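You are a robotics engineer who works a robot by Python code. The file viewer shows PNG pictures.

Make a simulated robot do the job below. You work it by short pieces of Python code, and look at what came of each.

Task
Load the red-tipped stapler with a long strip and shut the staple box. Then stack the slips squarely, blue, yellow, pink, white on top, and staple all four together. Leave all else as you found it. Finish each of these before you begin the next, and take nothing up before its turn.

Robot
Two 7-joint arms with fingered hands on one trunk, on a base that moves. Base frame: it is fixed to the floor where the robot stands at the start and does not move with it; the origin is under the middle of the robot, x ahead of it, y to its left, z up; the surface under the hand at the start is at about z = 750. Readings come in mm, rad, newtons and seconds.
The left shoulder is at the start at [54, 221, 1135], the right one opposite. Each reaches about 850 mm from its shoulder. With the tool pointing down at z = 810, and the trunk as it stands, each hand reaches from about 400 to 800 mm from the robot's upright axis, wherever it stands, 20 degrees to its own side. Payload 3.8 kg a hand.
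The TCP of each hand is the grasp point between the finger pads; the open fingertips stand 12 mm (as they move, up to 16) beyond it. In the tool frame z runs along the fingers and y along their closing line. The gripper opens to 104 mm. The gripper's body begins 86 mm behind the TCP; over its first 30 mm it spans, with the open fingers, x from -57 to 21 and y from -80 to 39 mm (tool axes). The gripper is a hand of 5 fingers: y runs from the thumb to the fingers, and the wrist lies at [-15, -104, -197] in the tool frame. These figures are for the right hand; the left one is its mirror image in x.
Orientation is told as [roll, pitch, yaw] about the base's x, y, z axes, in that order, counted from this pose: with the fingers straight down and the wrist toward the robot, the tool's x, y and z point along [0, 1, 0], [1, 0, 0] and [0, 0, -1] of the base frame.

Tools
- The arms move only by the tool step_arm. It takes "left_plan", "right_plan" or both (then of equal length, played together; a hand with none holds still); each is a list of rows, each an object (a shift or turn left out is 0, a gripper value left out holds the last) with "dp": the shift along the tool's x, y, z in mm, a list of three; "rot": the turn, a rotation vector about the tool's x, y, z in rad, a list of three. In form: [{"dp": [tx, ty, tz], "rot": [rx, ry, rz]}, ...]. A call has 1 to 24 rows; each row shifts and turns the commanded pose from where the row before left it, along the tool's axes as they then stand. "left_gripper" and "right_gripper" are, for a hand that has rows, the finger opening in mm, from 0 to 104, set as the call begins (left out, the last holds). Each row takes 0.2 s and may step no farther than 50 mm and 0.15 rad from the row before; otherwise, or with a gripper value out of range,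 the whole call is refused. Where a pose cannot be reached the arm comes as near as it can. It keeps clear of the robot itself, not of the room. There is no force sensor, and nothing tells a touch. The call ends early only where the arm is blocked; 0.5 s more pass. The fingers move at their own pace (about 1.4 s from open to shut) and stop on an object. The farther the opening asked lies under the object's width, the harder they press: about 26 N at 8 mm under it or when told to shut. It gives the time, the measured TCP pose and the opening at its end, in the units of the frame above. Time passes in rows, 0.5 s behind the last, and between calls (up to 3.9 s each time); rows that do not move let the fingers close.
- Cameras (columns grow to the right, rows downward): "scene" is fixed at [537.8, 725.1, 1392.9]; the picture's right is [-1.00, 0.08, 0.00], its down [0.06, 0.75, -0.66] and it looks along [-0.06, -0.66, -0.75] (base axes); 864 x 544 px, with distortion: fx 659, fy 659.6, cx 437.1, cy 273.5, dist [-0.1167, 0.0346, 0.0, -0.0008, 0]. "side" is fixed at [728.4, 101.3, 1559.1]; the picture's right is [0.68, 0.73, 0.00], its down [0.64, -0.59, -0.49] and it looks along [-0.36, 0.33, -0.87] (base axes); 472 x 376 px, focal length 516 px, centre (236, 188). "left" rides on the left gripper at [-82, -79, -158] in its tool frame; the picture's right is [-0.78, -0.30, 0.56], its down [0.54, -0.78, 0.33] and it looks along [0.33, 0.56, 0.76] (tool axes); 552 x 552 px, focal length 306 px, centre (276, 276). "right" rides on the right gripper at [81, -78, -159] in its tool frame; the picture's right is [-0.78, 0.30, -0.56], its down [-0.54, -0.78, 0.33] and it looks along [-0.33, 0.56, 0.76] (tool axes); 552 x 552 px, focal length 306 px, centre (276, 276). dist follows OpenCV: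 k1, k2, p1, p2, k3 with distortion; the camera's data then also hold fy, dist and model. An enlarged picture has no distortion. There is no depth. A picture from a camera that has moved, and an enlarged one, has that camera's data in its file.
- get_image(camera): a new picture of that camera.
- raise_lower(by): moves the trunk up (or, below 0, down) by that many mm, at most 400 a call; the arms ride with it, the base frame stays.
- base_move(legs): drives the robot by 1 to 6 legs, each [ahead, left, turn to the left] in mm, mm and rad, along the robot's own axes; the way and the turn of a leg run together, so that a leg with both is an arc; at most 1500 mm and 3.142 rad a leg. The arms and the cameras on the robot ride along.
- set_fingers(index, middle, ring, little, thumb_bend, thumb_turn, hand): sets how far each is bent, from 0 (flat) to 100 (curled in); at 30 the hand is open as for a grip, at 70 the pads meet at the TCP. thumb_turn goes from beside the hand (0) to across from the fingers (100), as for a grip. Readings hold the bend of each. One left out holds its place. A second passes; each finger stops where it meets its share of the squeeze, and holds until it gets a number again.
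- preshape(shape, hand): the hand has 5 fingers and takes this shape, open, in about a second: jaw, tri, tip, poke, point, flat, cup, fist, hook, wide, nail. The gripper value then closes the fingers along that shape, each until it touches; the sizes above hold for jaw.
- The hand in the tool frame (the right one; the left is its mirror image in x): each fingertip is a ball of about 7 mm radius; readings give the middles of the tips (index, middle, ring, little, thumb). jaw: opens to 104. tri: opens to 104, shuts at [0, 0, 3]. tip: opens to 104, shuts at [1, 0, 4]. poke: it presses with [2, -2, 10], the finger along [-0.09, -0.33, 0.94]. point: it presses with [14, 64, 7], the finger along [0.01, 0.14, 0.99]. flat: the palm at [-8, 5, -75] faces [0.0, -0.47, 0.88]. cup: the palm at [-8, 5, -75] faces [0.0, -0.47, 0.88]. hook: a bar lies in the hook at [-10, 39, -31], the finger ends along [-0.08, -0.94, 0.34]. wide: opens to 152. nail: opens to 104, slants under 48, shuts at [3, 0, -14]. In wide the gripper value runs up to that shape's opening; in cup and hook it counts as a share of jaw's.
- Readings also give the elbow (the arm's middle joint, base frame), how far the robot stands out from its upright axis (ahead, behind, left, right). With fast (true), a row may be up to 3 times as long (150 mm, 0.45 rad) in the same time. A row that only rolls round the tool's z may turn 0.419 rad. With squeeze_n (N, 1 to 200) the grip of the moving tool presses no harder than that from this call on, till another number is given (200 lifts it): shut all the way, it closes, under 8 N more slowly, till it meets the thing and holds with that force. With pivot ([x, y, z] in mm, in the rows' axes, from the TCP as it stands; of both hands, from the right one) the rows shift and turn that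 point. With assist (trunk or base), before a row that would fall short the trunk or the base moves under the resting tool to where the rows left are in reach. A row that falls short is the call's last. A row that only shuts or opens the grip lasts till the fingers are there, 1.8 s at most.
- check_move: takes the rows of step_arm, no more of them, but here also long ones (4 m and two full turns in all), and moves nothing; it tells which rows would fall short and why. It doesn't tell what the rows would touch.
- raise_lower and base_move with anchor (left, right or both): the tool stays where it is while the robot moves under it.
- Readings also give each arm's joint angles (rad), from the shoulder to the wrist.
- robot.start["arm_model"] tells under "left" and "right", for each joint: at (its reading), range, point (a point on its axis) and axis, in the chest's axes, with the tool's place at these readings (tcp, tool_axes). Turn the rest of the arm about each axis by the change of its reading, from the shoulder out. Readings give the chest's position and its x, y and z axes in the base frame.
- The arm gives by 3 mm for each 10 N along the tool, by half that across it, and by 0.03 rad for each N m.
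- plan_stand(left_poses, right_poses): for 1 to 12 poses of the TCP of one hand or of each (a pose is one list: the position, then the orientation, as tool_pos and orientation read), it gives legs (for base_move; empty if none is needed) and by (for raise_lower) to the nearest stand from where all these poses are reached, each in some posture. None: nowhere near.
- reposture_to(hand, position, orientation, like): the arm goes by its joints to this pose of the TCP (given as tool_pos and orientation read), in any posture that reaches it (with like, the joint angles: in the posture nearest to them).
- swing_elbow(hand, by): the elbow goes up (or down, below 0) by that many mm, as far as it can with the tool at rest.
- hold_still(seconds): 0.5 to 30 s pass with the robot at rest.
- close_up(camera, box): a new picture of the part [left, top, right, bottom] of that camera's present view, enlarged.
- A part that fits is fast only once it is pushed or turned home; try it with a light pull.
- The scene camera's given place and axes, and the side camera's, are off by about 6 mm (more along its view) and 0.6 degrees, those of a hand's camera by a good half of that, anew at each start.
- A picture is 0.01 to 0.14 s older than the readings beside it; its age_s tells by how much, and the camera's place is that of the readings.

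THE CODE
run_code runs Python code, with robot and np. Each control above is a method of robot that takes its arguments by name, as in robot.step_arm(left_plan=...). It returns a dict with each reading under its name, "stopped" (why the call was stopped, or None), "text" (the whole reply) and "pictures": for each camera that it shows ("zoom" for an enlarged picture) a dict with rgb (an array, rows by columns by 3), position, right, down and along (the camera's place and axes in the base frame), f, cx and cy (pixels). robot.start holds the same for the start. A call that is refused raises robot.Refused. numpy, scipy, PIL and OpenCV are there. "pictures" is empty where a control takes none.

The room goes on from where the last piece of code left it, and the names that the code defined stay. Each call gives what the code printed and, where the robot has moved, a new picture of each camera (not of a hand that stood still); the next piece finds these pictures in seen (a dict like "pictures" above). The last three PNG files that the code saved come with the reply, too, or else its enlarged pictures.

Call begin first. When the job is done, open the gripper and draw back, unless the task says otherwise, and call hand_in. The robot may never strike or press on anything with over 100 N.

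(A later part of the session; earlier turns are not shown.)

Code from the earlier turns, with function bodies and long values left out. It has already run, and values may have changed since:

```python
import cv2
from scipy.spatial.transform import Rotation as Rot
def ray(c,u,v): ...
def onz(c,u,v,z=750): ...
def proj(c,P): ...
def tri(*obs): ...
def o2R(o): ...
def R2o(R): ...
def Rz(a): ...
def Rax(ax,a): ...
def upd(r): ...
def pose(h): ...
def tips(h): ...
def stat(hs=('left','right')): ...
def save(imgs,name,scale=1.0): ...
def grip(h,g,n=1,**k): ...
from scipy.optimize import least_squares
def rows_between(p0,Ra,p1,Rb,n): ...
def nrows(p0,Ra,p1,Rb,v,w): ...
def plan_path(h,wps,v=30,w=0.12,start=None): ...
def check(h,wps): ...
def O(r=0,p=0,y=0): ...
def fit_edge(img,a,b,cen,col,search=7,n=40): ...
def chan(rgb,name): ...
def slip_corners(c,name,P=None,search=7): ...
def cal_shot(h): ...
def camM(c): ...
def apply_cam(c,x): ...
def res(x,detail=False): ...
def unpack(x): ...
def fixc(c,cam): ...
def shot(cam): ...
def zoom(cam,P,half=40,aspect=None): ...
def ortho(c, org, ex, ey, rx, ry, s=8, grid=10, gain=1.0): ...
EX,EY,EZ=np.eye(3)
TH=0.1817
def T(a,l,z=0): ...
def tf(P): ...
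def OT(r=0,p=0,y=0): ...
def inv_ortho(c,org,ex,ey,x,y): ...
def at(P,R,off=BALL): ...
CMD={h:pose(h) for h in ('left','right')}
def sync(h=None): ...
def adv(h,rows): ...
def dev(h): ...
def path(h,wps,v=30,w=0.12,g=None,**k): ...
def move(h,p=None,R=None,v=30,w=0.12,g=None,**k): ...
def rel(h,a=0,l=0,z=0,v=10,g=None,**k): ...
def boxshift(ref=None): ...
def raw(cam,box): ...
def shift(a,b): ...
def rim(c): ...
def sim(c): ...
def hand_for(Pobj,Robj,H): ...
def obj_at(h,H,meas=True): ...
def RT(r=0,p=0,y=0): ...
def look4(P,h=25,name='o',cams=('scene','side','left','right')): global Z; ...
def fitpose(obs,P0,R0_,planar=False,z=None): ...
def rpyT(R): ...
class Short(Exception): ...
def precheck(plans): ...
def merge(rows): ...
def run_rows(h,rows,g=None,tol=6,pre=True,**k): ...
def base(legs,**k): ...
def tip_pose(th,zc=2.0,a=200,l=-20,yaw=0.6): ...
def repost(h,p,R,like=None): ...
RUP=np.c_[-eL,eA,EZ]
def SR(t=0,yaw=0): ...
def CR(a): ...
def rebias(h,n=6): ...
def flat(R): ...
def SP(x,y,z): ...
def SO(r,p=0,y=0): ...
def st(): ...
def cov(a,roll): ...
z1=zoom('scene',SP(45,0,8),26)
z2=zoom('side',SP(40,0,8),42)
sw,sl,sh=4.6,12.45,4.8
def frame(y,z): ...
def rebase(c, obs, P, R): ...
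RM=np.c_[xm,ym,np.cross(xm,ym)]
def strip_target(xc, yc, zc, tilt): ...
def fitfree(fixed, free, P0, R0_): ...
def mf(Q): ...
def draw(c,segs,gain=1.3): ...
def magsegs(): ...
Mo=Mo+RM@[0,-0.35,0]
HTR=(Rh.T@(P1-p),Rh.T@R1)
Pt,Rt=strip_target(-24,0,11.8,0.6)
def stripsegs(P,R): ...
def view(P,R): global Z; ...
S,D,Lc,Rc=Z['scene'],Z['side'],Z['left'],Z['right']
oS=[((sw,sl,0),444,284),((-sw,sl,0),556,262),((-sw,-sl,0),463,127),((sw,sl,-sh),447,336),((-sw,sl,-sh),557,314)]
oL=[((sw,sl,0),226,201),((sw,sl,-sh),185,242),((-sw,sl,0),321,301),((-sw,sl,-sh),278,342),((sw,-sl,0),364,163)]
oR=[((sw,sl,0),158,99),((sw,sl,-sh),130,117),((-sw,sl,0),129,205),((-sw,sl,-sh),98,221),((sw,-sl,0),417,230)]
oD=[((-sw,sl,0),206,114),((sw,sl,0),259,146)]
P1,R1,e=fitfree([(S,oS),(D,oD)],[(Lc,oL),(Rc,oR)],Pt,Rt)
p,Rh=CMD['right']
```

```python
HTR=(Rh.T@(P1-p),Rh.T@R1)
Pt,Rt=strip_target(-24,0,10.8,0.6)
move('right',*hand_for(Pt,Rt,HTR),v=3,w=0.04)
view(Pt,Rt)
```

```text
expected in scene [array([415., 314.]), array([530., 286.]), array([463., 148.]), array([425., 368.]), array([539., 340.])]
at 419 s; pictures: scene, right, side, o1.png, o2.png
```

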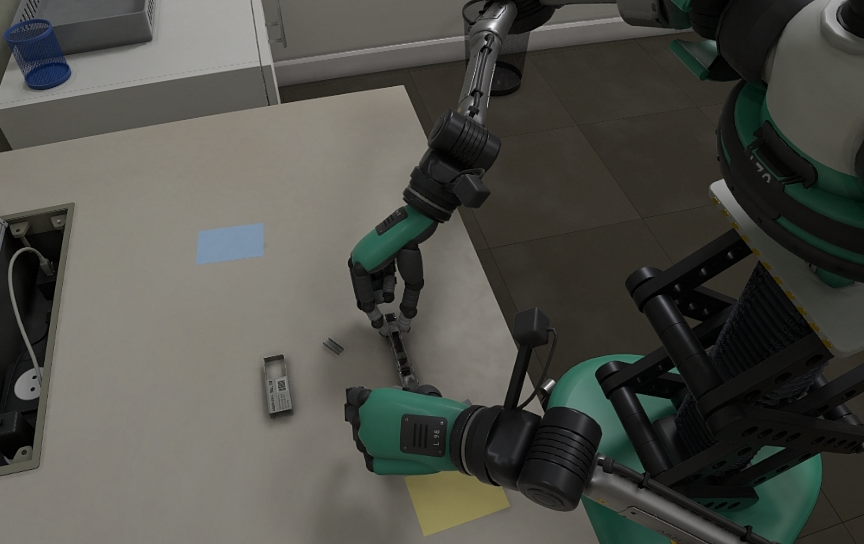

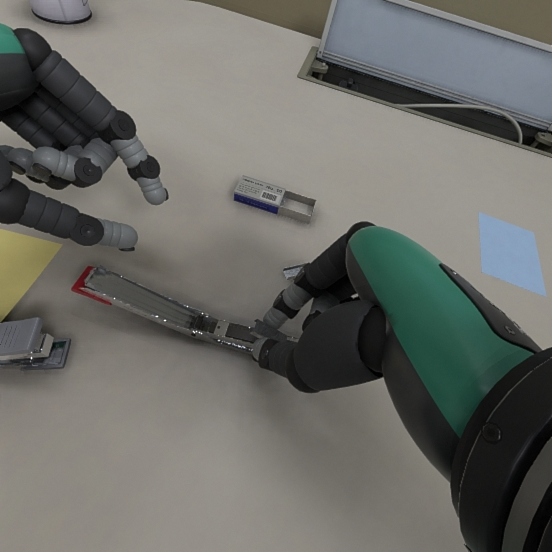

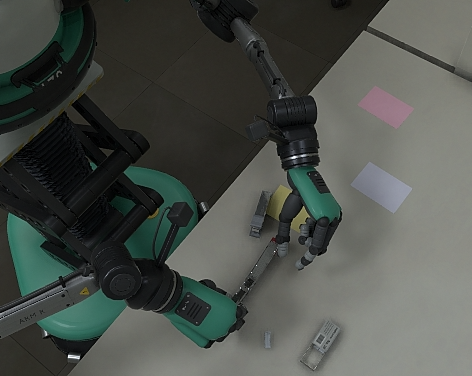

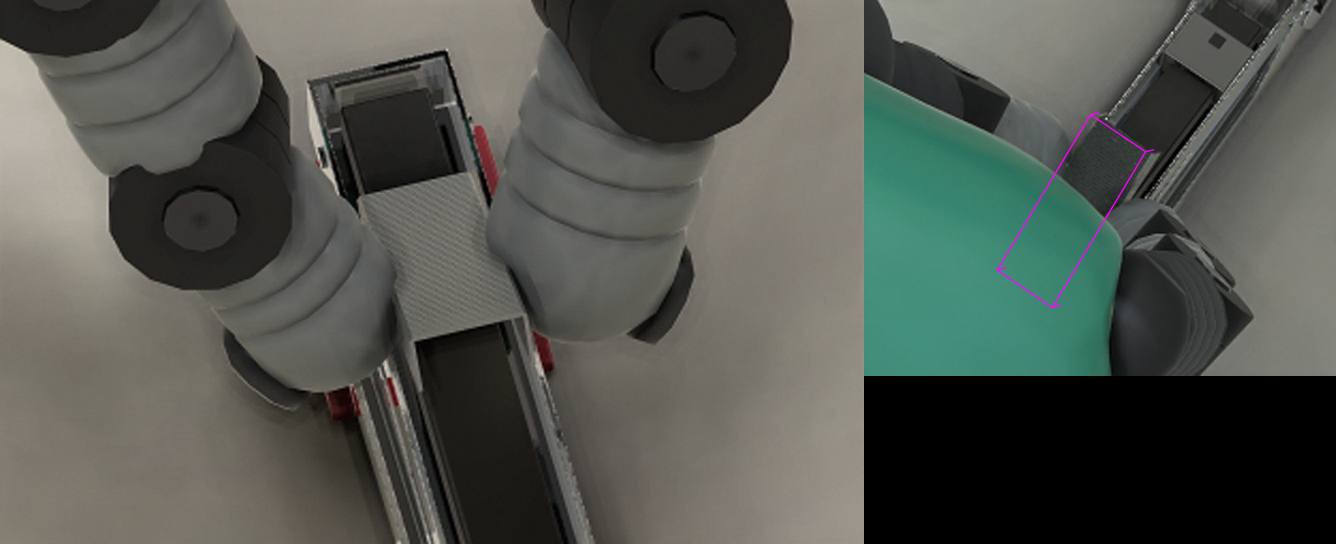

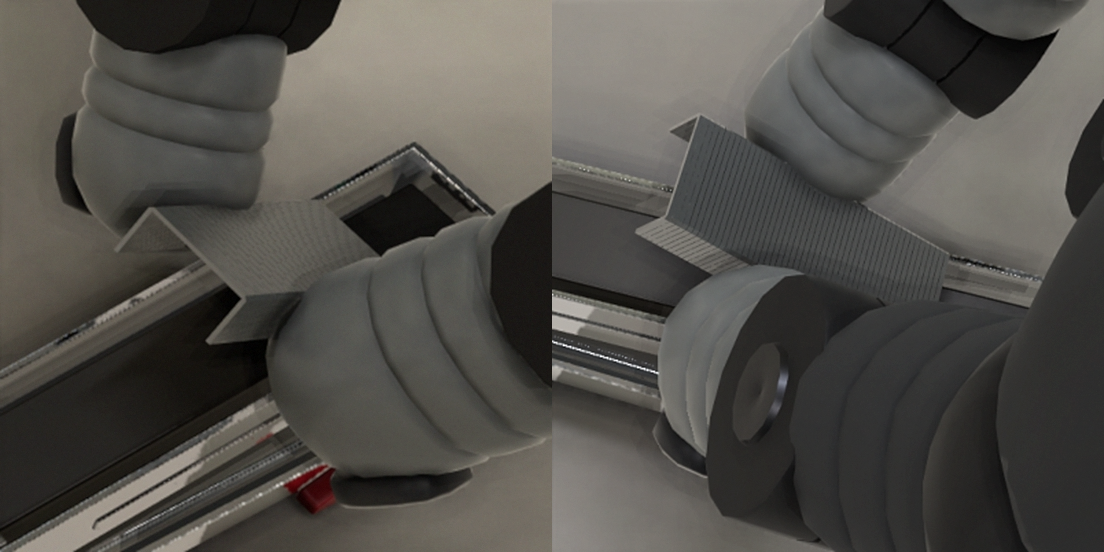

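```python
S,D,Lc,Rc=Z['scene'],Z['side'],Z['left'],Z['right']
oS=[((sw,sl,0),411,342),((-sw,sl,0),526,315),((-sw,-sl,0),468,173),((sw,-sl,0),357,198),((sw,sl,-sh),419,394)]
oL=[((sw,sl,0),152,207),((sw,sl,-sh),115,251),((-sw,sl,0),245,297),((-sw,sl,-sh),207,343),((sw,-sl,0),318,199)]
oR=[((sw,sl,0),146,115),((sw,sl,-sh),119,133),((-sw,sl,0),115,218),((-sw,sl,-sh),84,232),((sw,-sl,0),397,254)]
oD=[((-sw,sl,0),236,116),((sw,sl,0),289,153)]
P1,R1,e=fitfree([(S,oS),(D,oD)],[(Lc,oL),(Rc,oR)],Pt,Rt)
print(mf(P1+R1@[0,0,-2.4]),Rot.from_matrix(RM.T@R1@Rt.T@RM).as_rotvec(),e)
fl=(mf(P1+R1@[sw,-sl,-sh]),mf(P1+R1@[-sw,-sl,-sh]));print('front legs',fl)
save([draw(S,stripsegs(P1,R1)+magsegs())],'o1.png')
```

```text
[-25.31   0.26   9.01] [-0.03 -0.   -0.03] 0.1904675628646632
front legs (array([-16.24,   4.38,  -0.08]), array([-16.48,  -4.82,   0.17]))
at 419 s; pictures: o1.png
```

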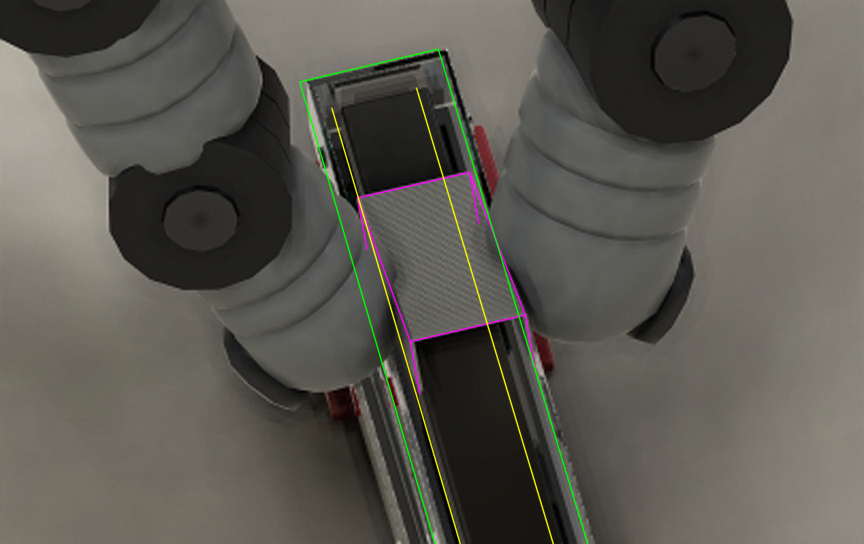

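```python
def onplane(c,u,v,P,n): o,d=ray(c,u,v);return o+d*((P-o)@n)/(d@n)
print(RM, Mo)
for c,pts in ((S,[(308,80),(447,49)]),(z1,[(259,35),(374,8)])): print([mf(onplane(c,*p,Mo,RM[:,2])) for p in pts])
for c,pts in ((S,[(343,108),(428,89),(468,540),(561,540)]),(z1,[(287,57),(358,42),(421,508),(494,490)])): print([mf(onplane(c,*p,Mo-2.8*RM[:,2],RM[:,2])) for p in pts])
print(S['position'],z1['position'],S['along'],z1['along'])
```

```text
[[ 0.21  0.98 -0.04]
 [-0.96  0.21  0.16]
 [ 0.17 -0.    0.99]] [551.15 236.91 770.8 ]
[array([0.01, 5.11, 0.  ]), array([-0.17, -6.49, -0.  ])]
[array([-0.11,  5.97,  0.  ]), array([-0.14, -5.57,  0.  ])]
[array([-1.74,  2.67, -2.8 ]), array([-1.85, -4.43, -2.8 ]), array([-42.05,   2.87,  -2.8 ]), array([-44.  ,  -4.23,  -2.8 ])]
[array([-1.69,  3.62, -2.8 ]), array([-1.9 , -3.48, -2.8 ]), array([-51.94,   3.51,  -2.8 ]), array([-51.96,  -3.62,  -2.8 ])]
[ 533.83  727.44 1394.2 ] [ 533.83  727.44 1394.2 ] [-0.05 -0.66 -0.75] [-0.05 -0.66 -0.75]
at 419 s; pictures: none, as the robot has not moved
```

```python
Mo=Mo+RM@[0,-0.75,0]
p,Rh=CMD['right'];HTR=(Rh.T@(P1-p),Rh.T@R1)
Pt,Rt=strip_target(-25,0,9.3,0.6)
move('right',*hand_for(Pt,Rt,HTR),v=1,w=0.015)
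Pt,Rt=strip_target(-25,0,6.6,0.6)
move('right',*hand_for(Pt,Rt,HTR),v=0.7,w=0.02)
view(Pt,Rt)
save([draw(Z['scene'],stripsegs(Pt,Rt)+magsegs()),draw(Z['side'],stripsegs(Pt,Rt))],'o1.png')
```

```text
expected in scene [array([414., 348.]), array([528., 320.]), array([460., 182.]), array([350., 208.]), array([423., 401.])]
at 421 s; pictures: scene, side, o2.png, o1.png
```

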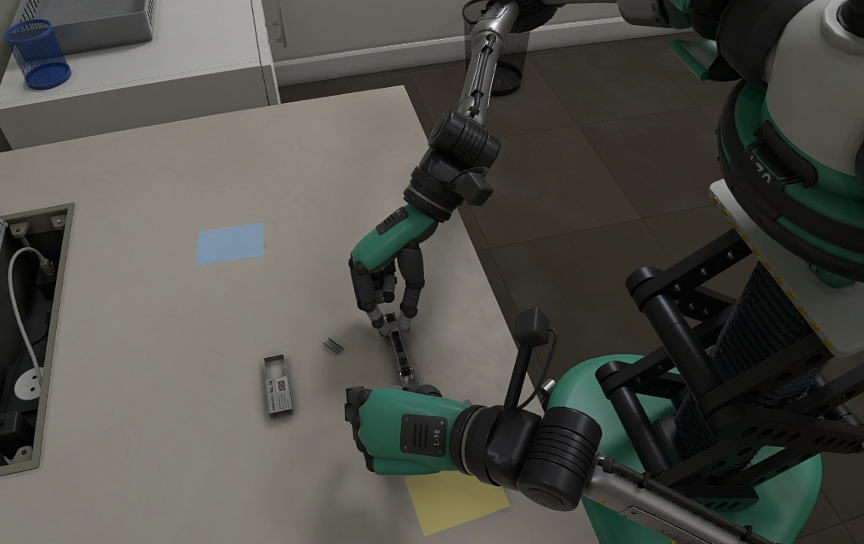

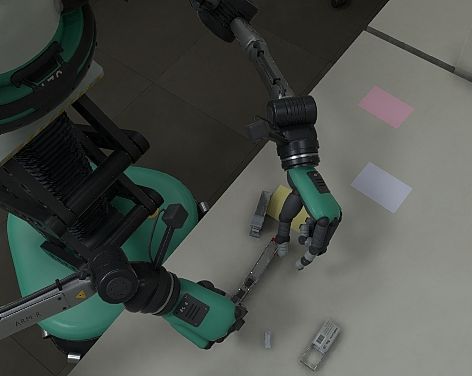

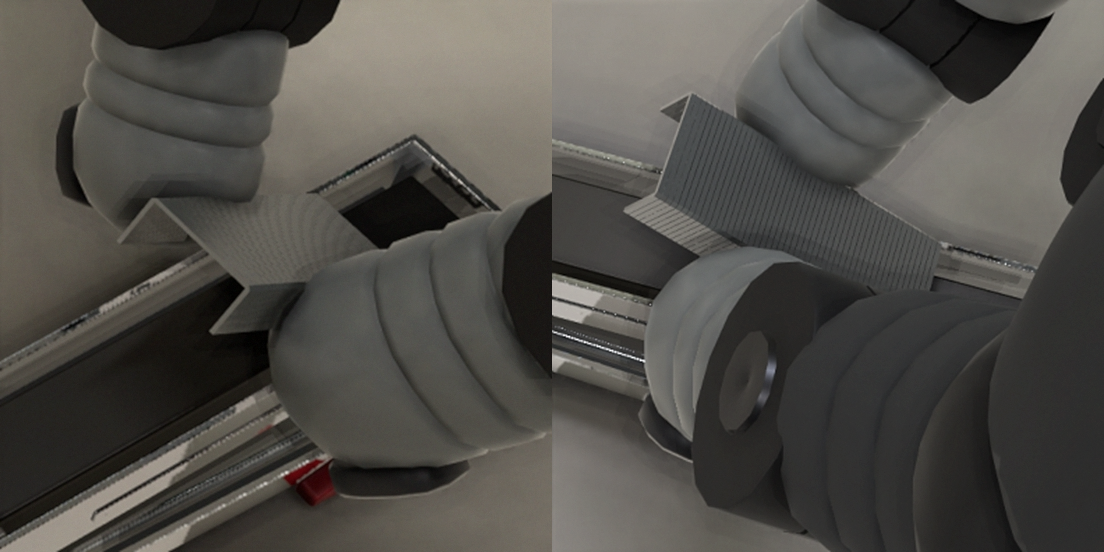

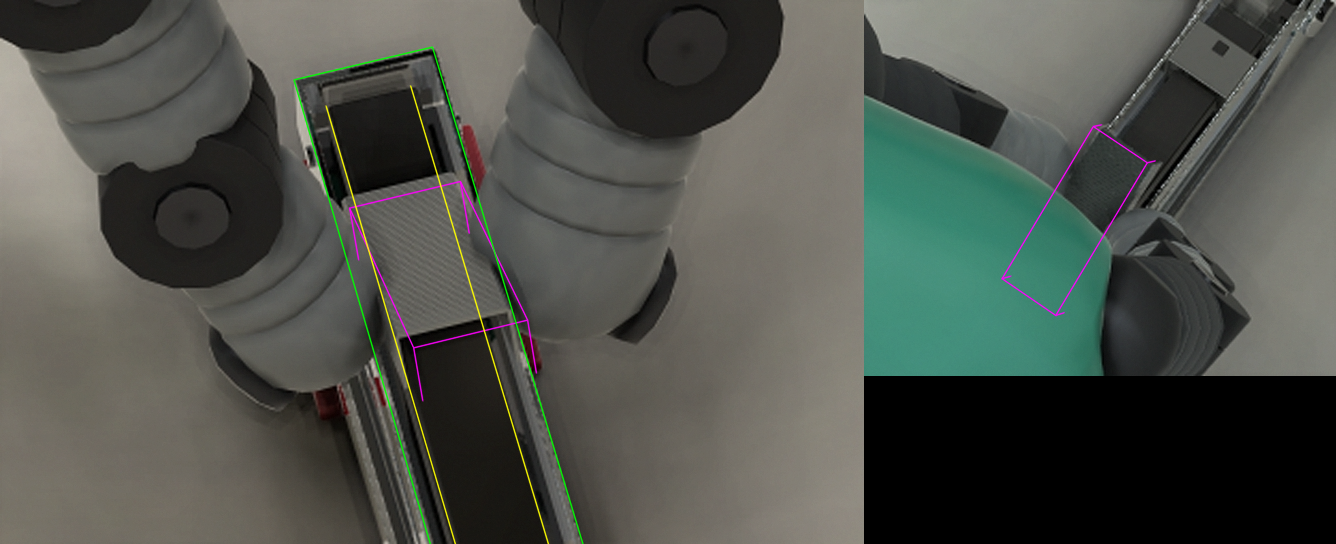

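```python
S,D,Lc,Rc=Z['scene'],Z['side'],Z['left'],Z['right']
save([np.clip(cv2.resize(S['rgb'][120:420,290:590],None,fx=2,fy=2,interpolation=cv2.INTER_CUBIC)*1.6,0,255),np.clip(cv2.resize(D['rgb'][80:230,180:330],None,fx=4,fy=4,interpolation=cv2.INTER_CUBIC)*1.6,0,255)],'o1.png')
oS=[((sw,sl,0),397,336),((-sw,sl,0),511,312),((-sw,-sl,0),452,173),((sw,-sl,0),342,199)]
oL=[((sw,sl,0),155,198),((sw,sl,-sh),117,242),((-sw,sl,0),248,287),((-sw,sl,-sh),210,333),((sw,-sl,0),316,194)]
oR=[((sw,sl,0),138,93),((sw,sl,-sh),110,112),((-sw,sl,0),102,196),((-sw,sl,-sh),72,210),((sw,-sl,0),391,242)]
oD=[((-sw,sl,0),236,124),((sw,sl,0),290,161)]
P1,R1,e=fitfree([(S,oS),(D,oD)],[(Lc,oL),(Rc,oR)],Pt,Rt)
print(mf(P1+R1@[0,0,-2.4]),Rot.from_matrix(RM.T@R1@Rt.T@RM).as_rotvec(),e)
fl=(mf(P1+R1@[sw,-sl,-sh]),mf(P1+R1@[-sw,-sl,-sh]));print('front legs',fl,dev('right'))
```

```text
[-24.98   0.85   8.65] [-0.02  0.01 -0.02] 0.2611603574119909
front legs (array([-16.08,   5.07,  -0.57]), array([-16.27,  -4.12,  -0.37])) (array([-0.84,  0.73,  1.64]), array([ 0.22, -0.94, -5.59]))
at 421 s; pictures: o1.png
```

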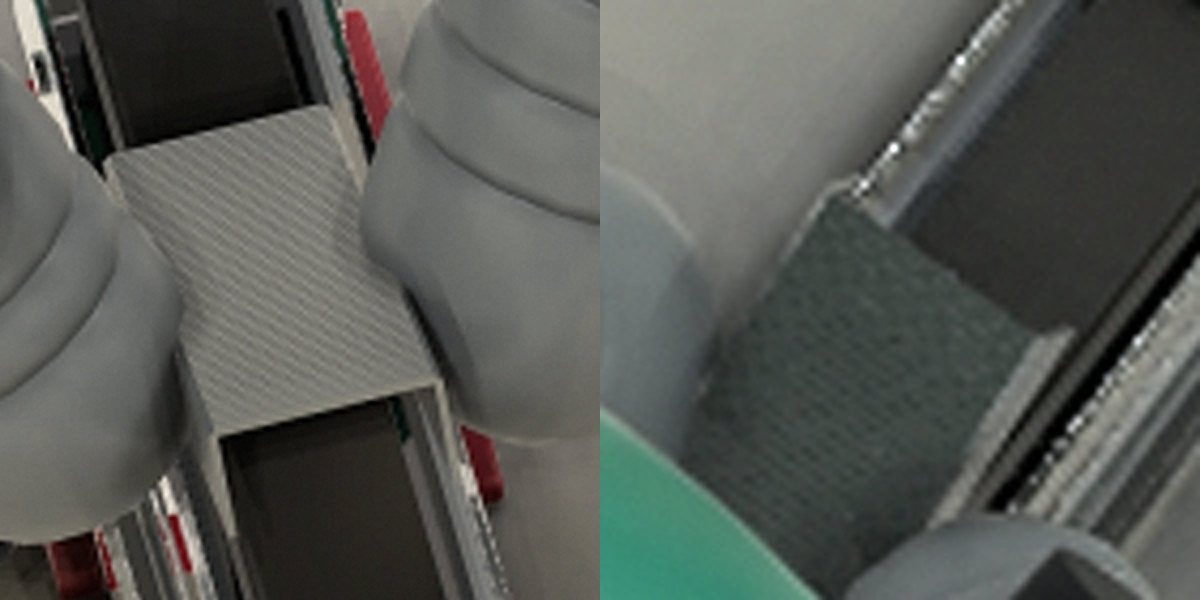

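```python
move('right',CMD['right'][0]+RM@[0,-0.75,-1.8],v=0.7)
view(Pt,Rt)
save([draw(Z['scene'],stripsegs(Pt,Rt)+magsegs()),draw(Z['side'],stripsegs(Pt,Rt))],'o1.png');print(dev('right'))
```

```text
expected in scene [array([414., 348.]), array([528., 320.]), array([460., 182.]), array([350., 208.])]
(array([ 0.72, -0.01,  2.11]), array([ 0.22, -0.94, -5.59]))
at 421 s; pictures: scene, side, o2.png, o1.png
```

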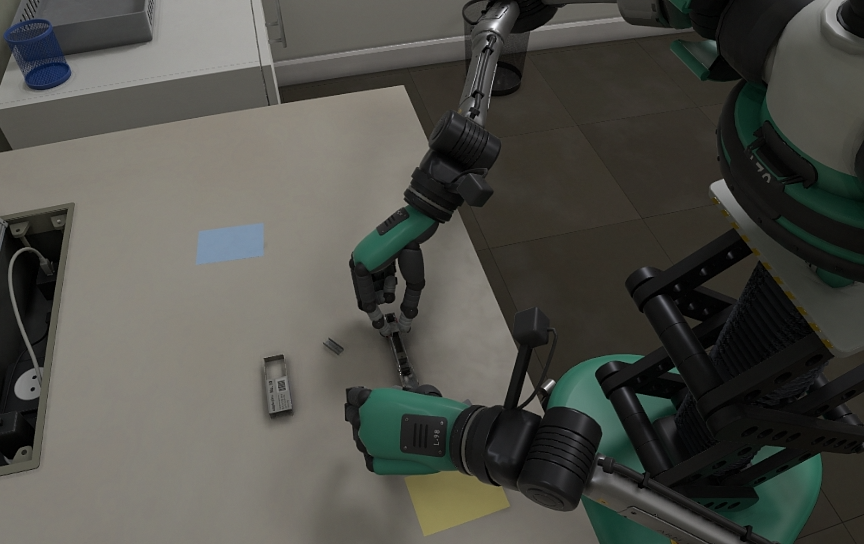

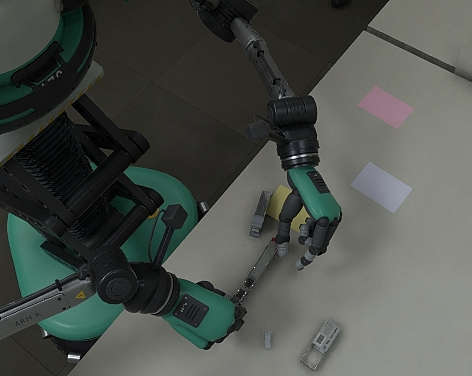

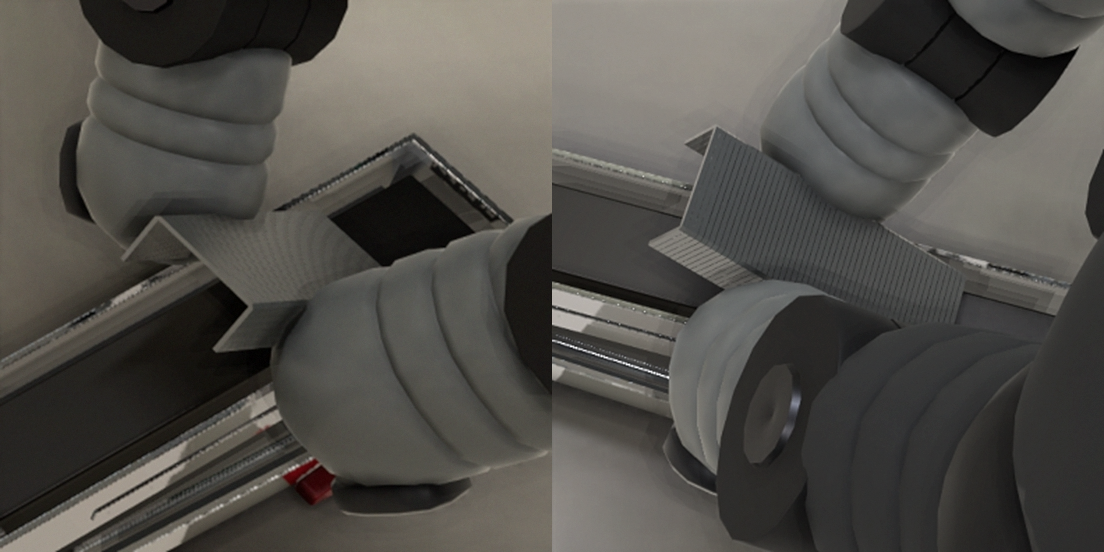

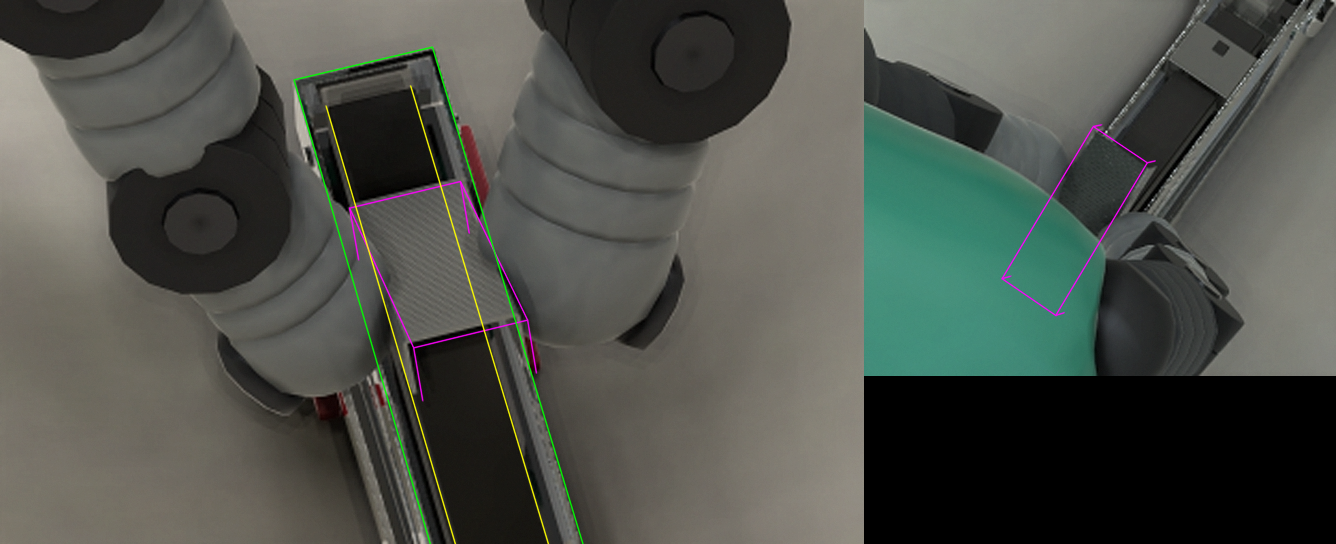

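```python
move('right',CMD['right'][0]+RM@[0,-0.15,-1.5],v=0.7)
Pt,Rt=strip_target(-25,0,5.4,0.6)
view(Pt,Rt)
save([draw(Z['scene'],stripsegs(Pt,Rt)+magsegs()),draw(Z['side'],stripsegs(Pt,Rt))],'o1.png');print(dev('right'))
```

```text
expected in scene [array([414., 355.]), array([528., 327.]), array([461., 189.]), array([350., 215.])]
(array([-1.62, -0.53,  1.89]), array([ 2.22, -0.97, -5.54]))
at 422 s; pictures: scene, side, o2.png, o1.png
```

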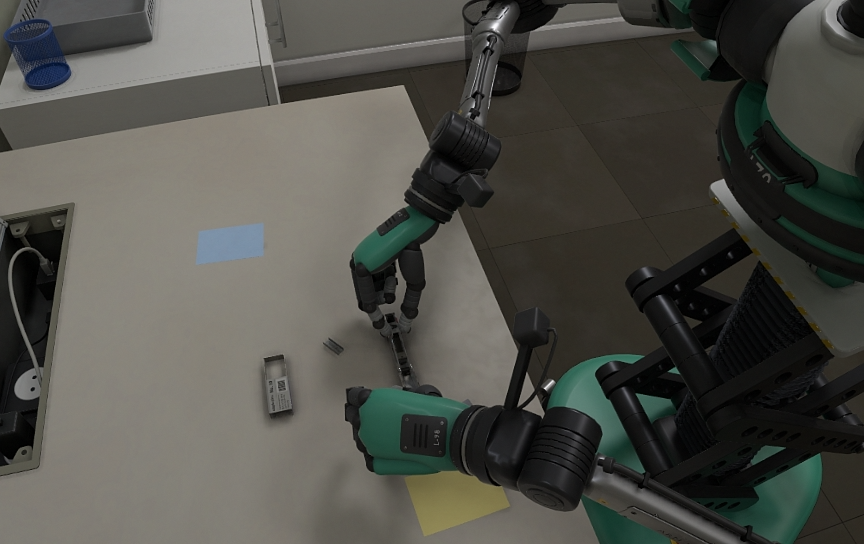

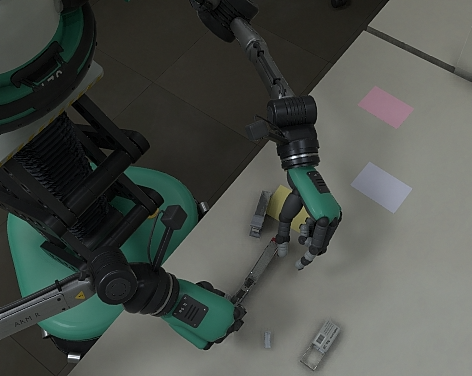

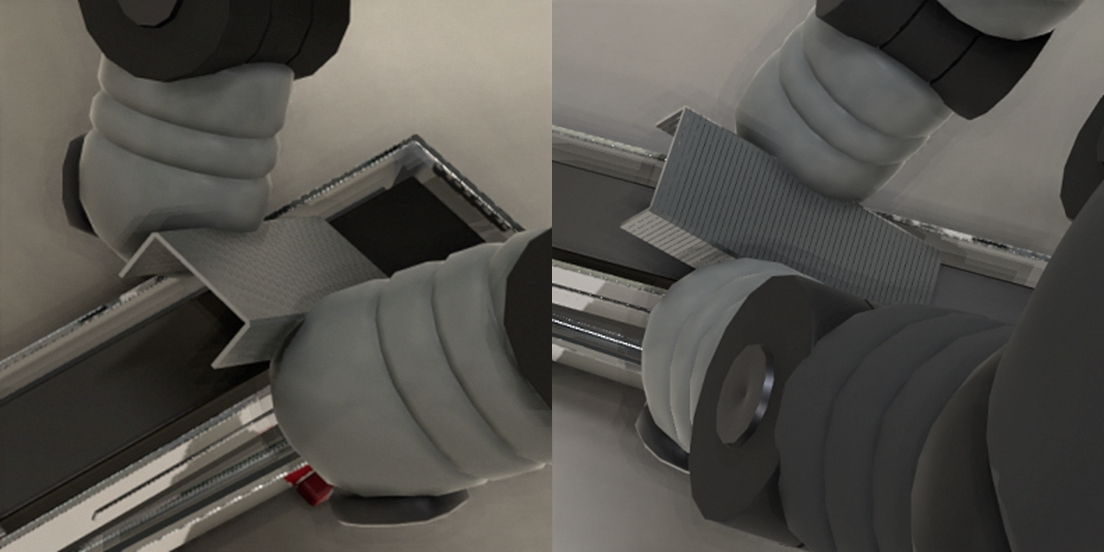

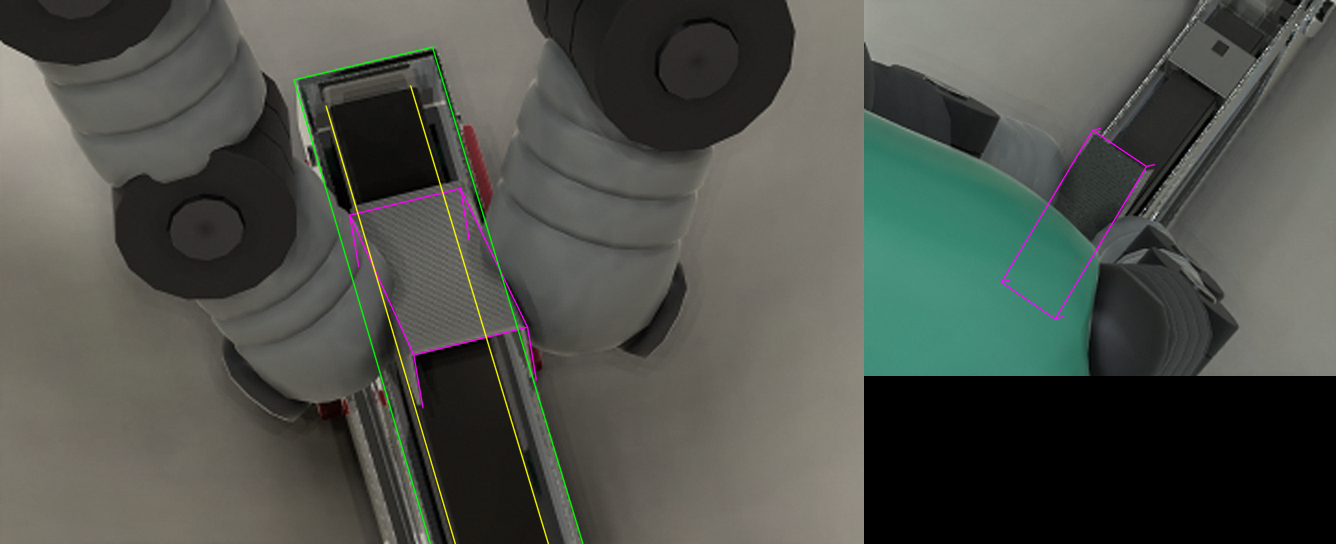

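```python
grip('right',16,n=2)
za=zoom('scene',Mo+RM@[-22,0,4],17)
rel('right',z=25,v=4)
rel('right',z=20,l=-50,v=15)
view(Pt,Rt)
save([np.clip(Z['scene']['rgb']*1.4,0,255),np.clip(Z['side']['rgb']*1.4,0,255)],'o1.png')
```

```text
expected in scene [array([414., 355.]), array([528., 327.]), array([461., 189.]), array([350., 215.])]
at 427 s; pictures: scene, right, side, o2.png, o1.png
```

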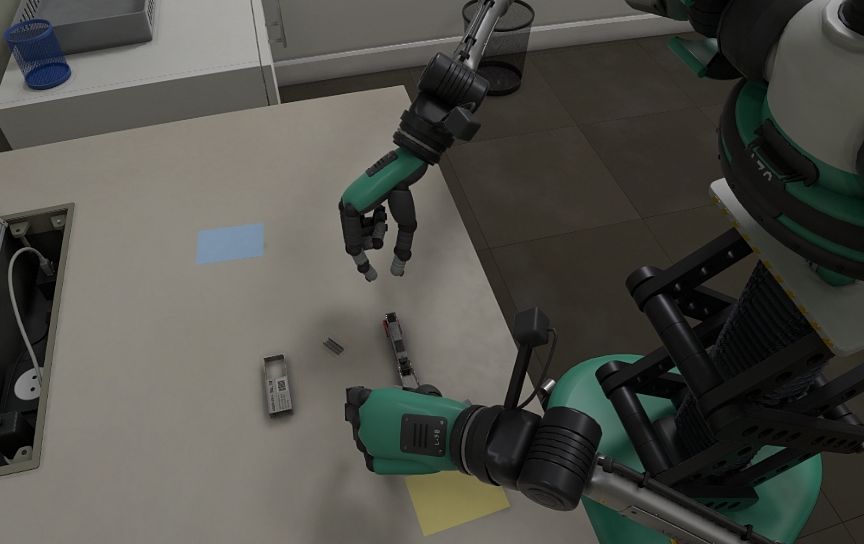

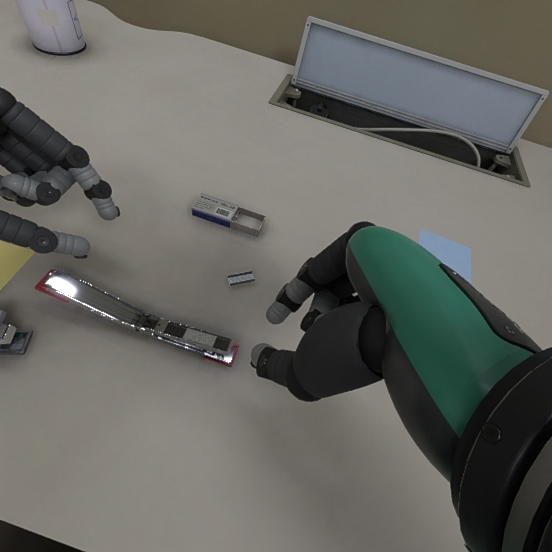

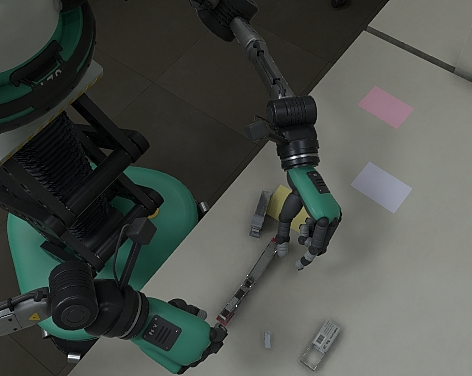

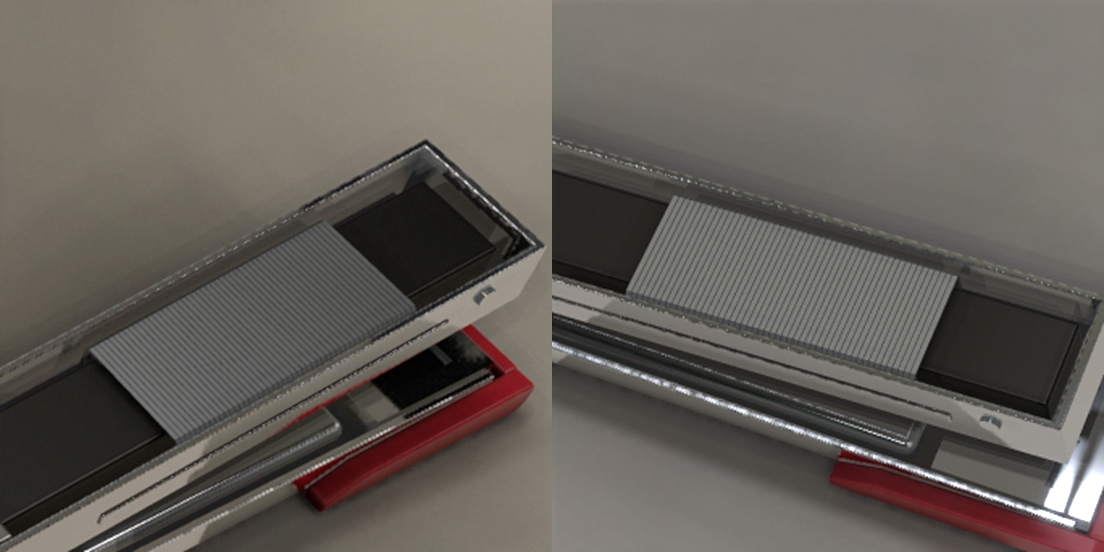

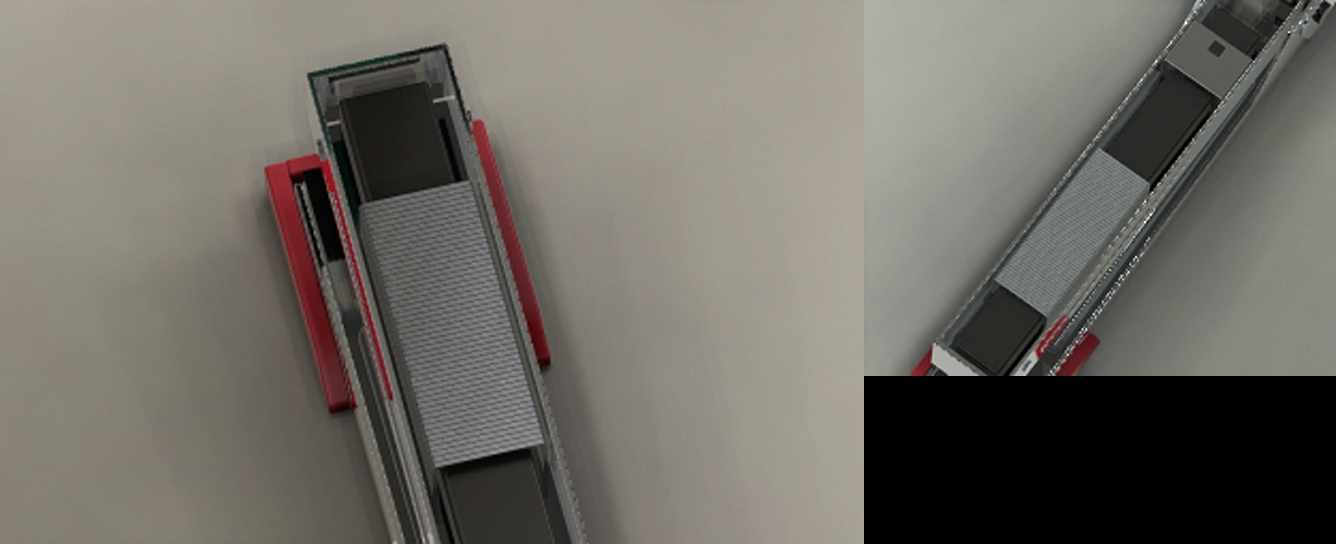

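```python
move('left',T(150,200,130),OT(-0.5,0,-0.3),v=25,g=36)
move('right',T(140,-200,100),OT(0.5,0,0),v=25,g=34)
a1=zoom('scene',T(135,-5,12),75);a2=zoom('side',T(135,-5,12),85);a3=zoom('left',T(135,35,20),55);a4=zoom('right',T(135,-45,12),55)
save([np.clip(a1['rgb']*1.3,0,255),np.clip(a2['rgb']*1.3,0,255)],'o1.png');save([np.clip(a3['rgb']*1.6,0,255),np.clip(a4['rgb']*1.2,0,255)],'o2.png')
```

```text
at 430 s; pictures: scene, right, left, side, o1.png, o2.png
```

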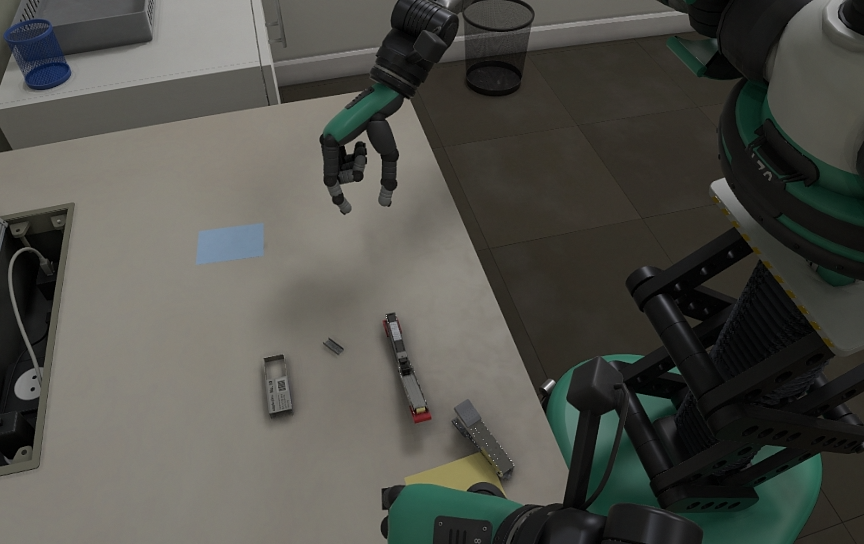

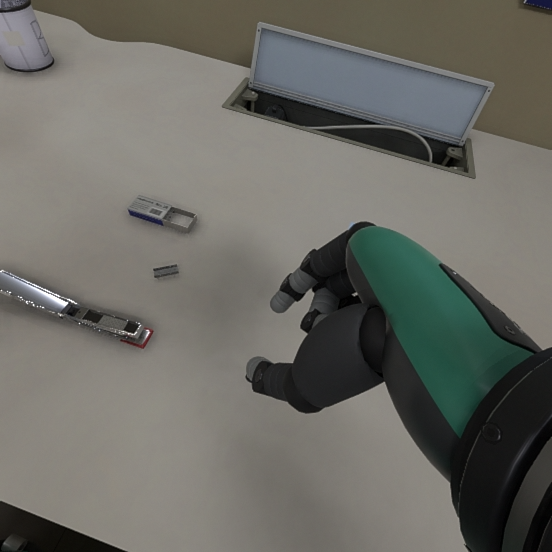

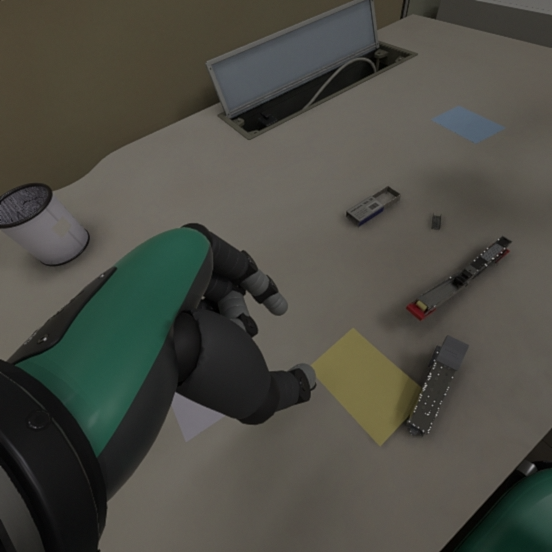

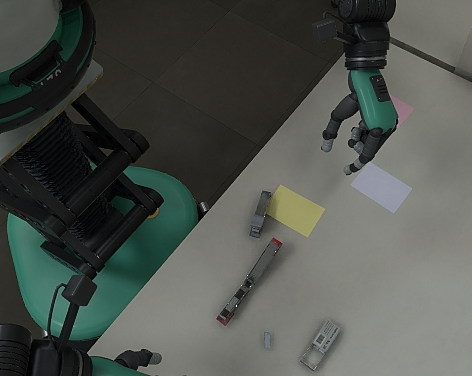

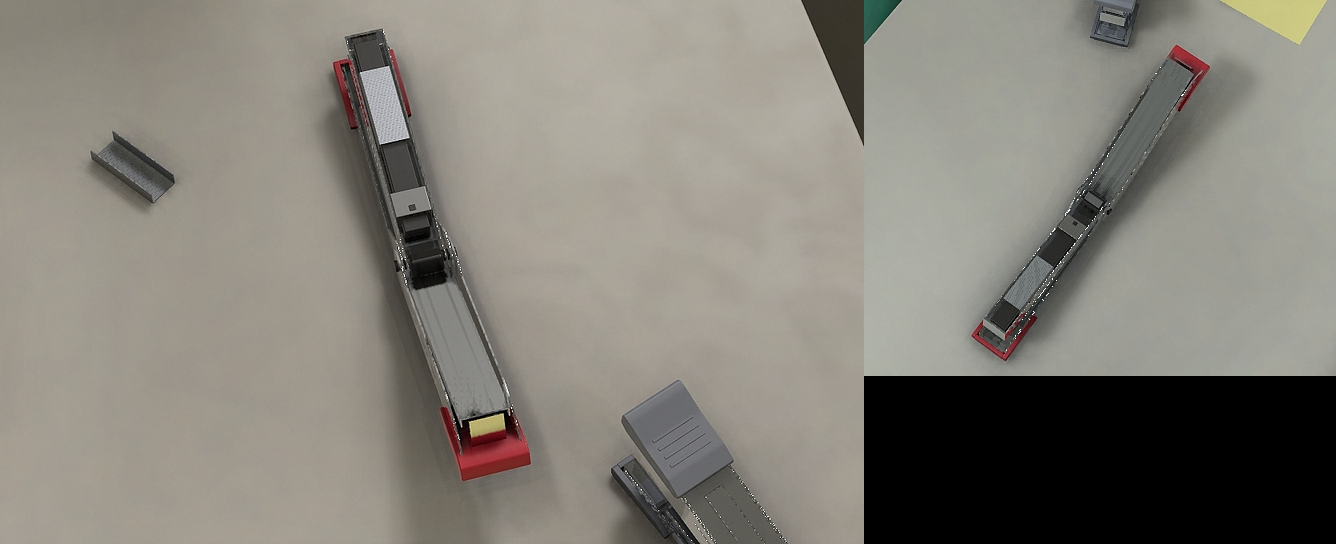

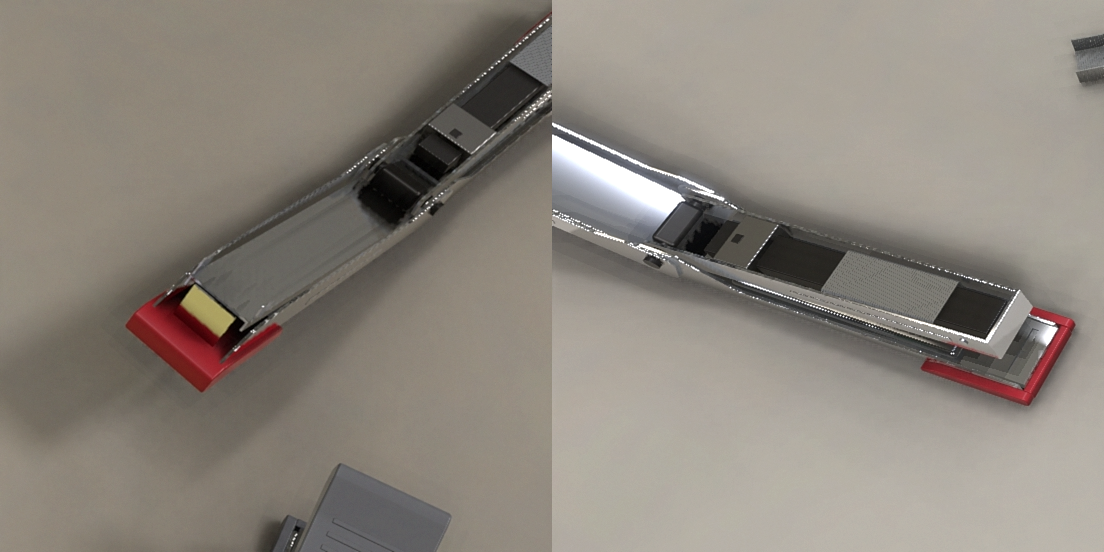

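```python
pf=tri((a1,396,266),(a2,245,212))[0];pn=tri((a3,437,209),(a4,101,262),(a1,456,250))[0]
nose=(tri((a1,345,37),(a2,141,333))[0]+tri((a1,383,29),(a2,119,320))[0])/2
cap=(tri((a1,463,479),(a2,346,66),(a3,126,326))[0]+tri((a1,531,463),(a2,312,45),(a3,203,391))[0])/2
print(tf(pf),tf(pn),tf(nose),tf(cap))
x=(nose-cap)*[1,1,0];x/=np.linalg.norm(x);RS=np.c_[x,np.cross(EZ,x),EZ]
PS_=nose-74.3*x;PS_[2]=759.0;print(tf(PS_),RS.T@(pf-PS_),RS.T@(pn-PS_),RS.T@(cap-PS_),rpyT(RS@RUP.T@Rz(TH)))
c=RS.T@(cap-PS_);aopen=np.degrees(np.arctan2(c[2],c[0])-np.arctan2(28.7,75.5));print(aopen,np.hypot(c[0],c[2]))
```

```text
[144.33 -10.43   9.25] [127.26 -10.64   9.23] [136.62 -85.06  21.01] [134.79  68.72  26.04]
[135.74 -10.76   9.  ] [-0.23  8.59  0.25] [-0.22 -8.48  0.23] [-79.49   0.    17.04] [0.   0.   0.01]
147.08853310393624 81.29820615984409
at 430 s; pictures: none, as the robot has not moved
```

```python
print('grey cap',tf(tri((a1,622,415),(a3,339,464))[0]),tf(tri((a1,680,380),(a3,450,517))[0]))
Rr_=SO(0.6);ball0=np.array([58,0,15.5])
move('right',at(SP(100,0,15),Rr_),Rr_,v=20,g=30)
rebias('right',4)
move('right',at(SP(70,0.5,0.2),Rr_),Rr_,v=5)
pl,Rl=cov(np.radians(aopen),-0.3)
move('left',pl+[0,0,50],Rl,v=20,g=29)
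rebias('left',4)
move('left',pl,Rl,v=6);st()
look4(SP(-57,0,18),35,cams=('side','left'))
```

```text
grey cap [101.01  67.23  36.36] [83.87 61.99 37.97]
rebias right [-1.41 -0.55 -0.35]
rebias left [ 1.02 -0.28  0.46]
R [array([70.01, 22.06,  1.44]), array([ 69.49, -22.64,   0.79])] 29.8 L [array([-56.96,  20.32,  19.27]), array([-58.74, -24.28,  21.08])] 28.0
at 443 s; pictures: scene, right, left, side, o1.png
```

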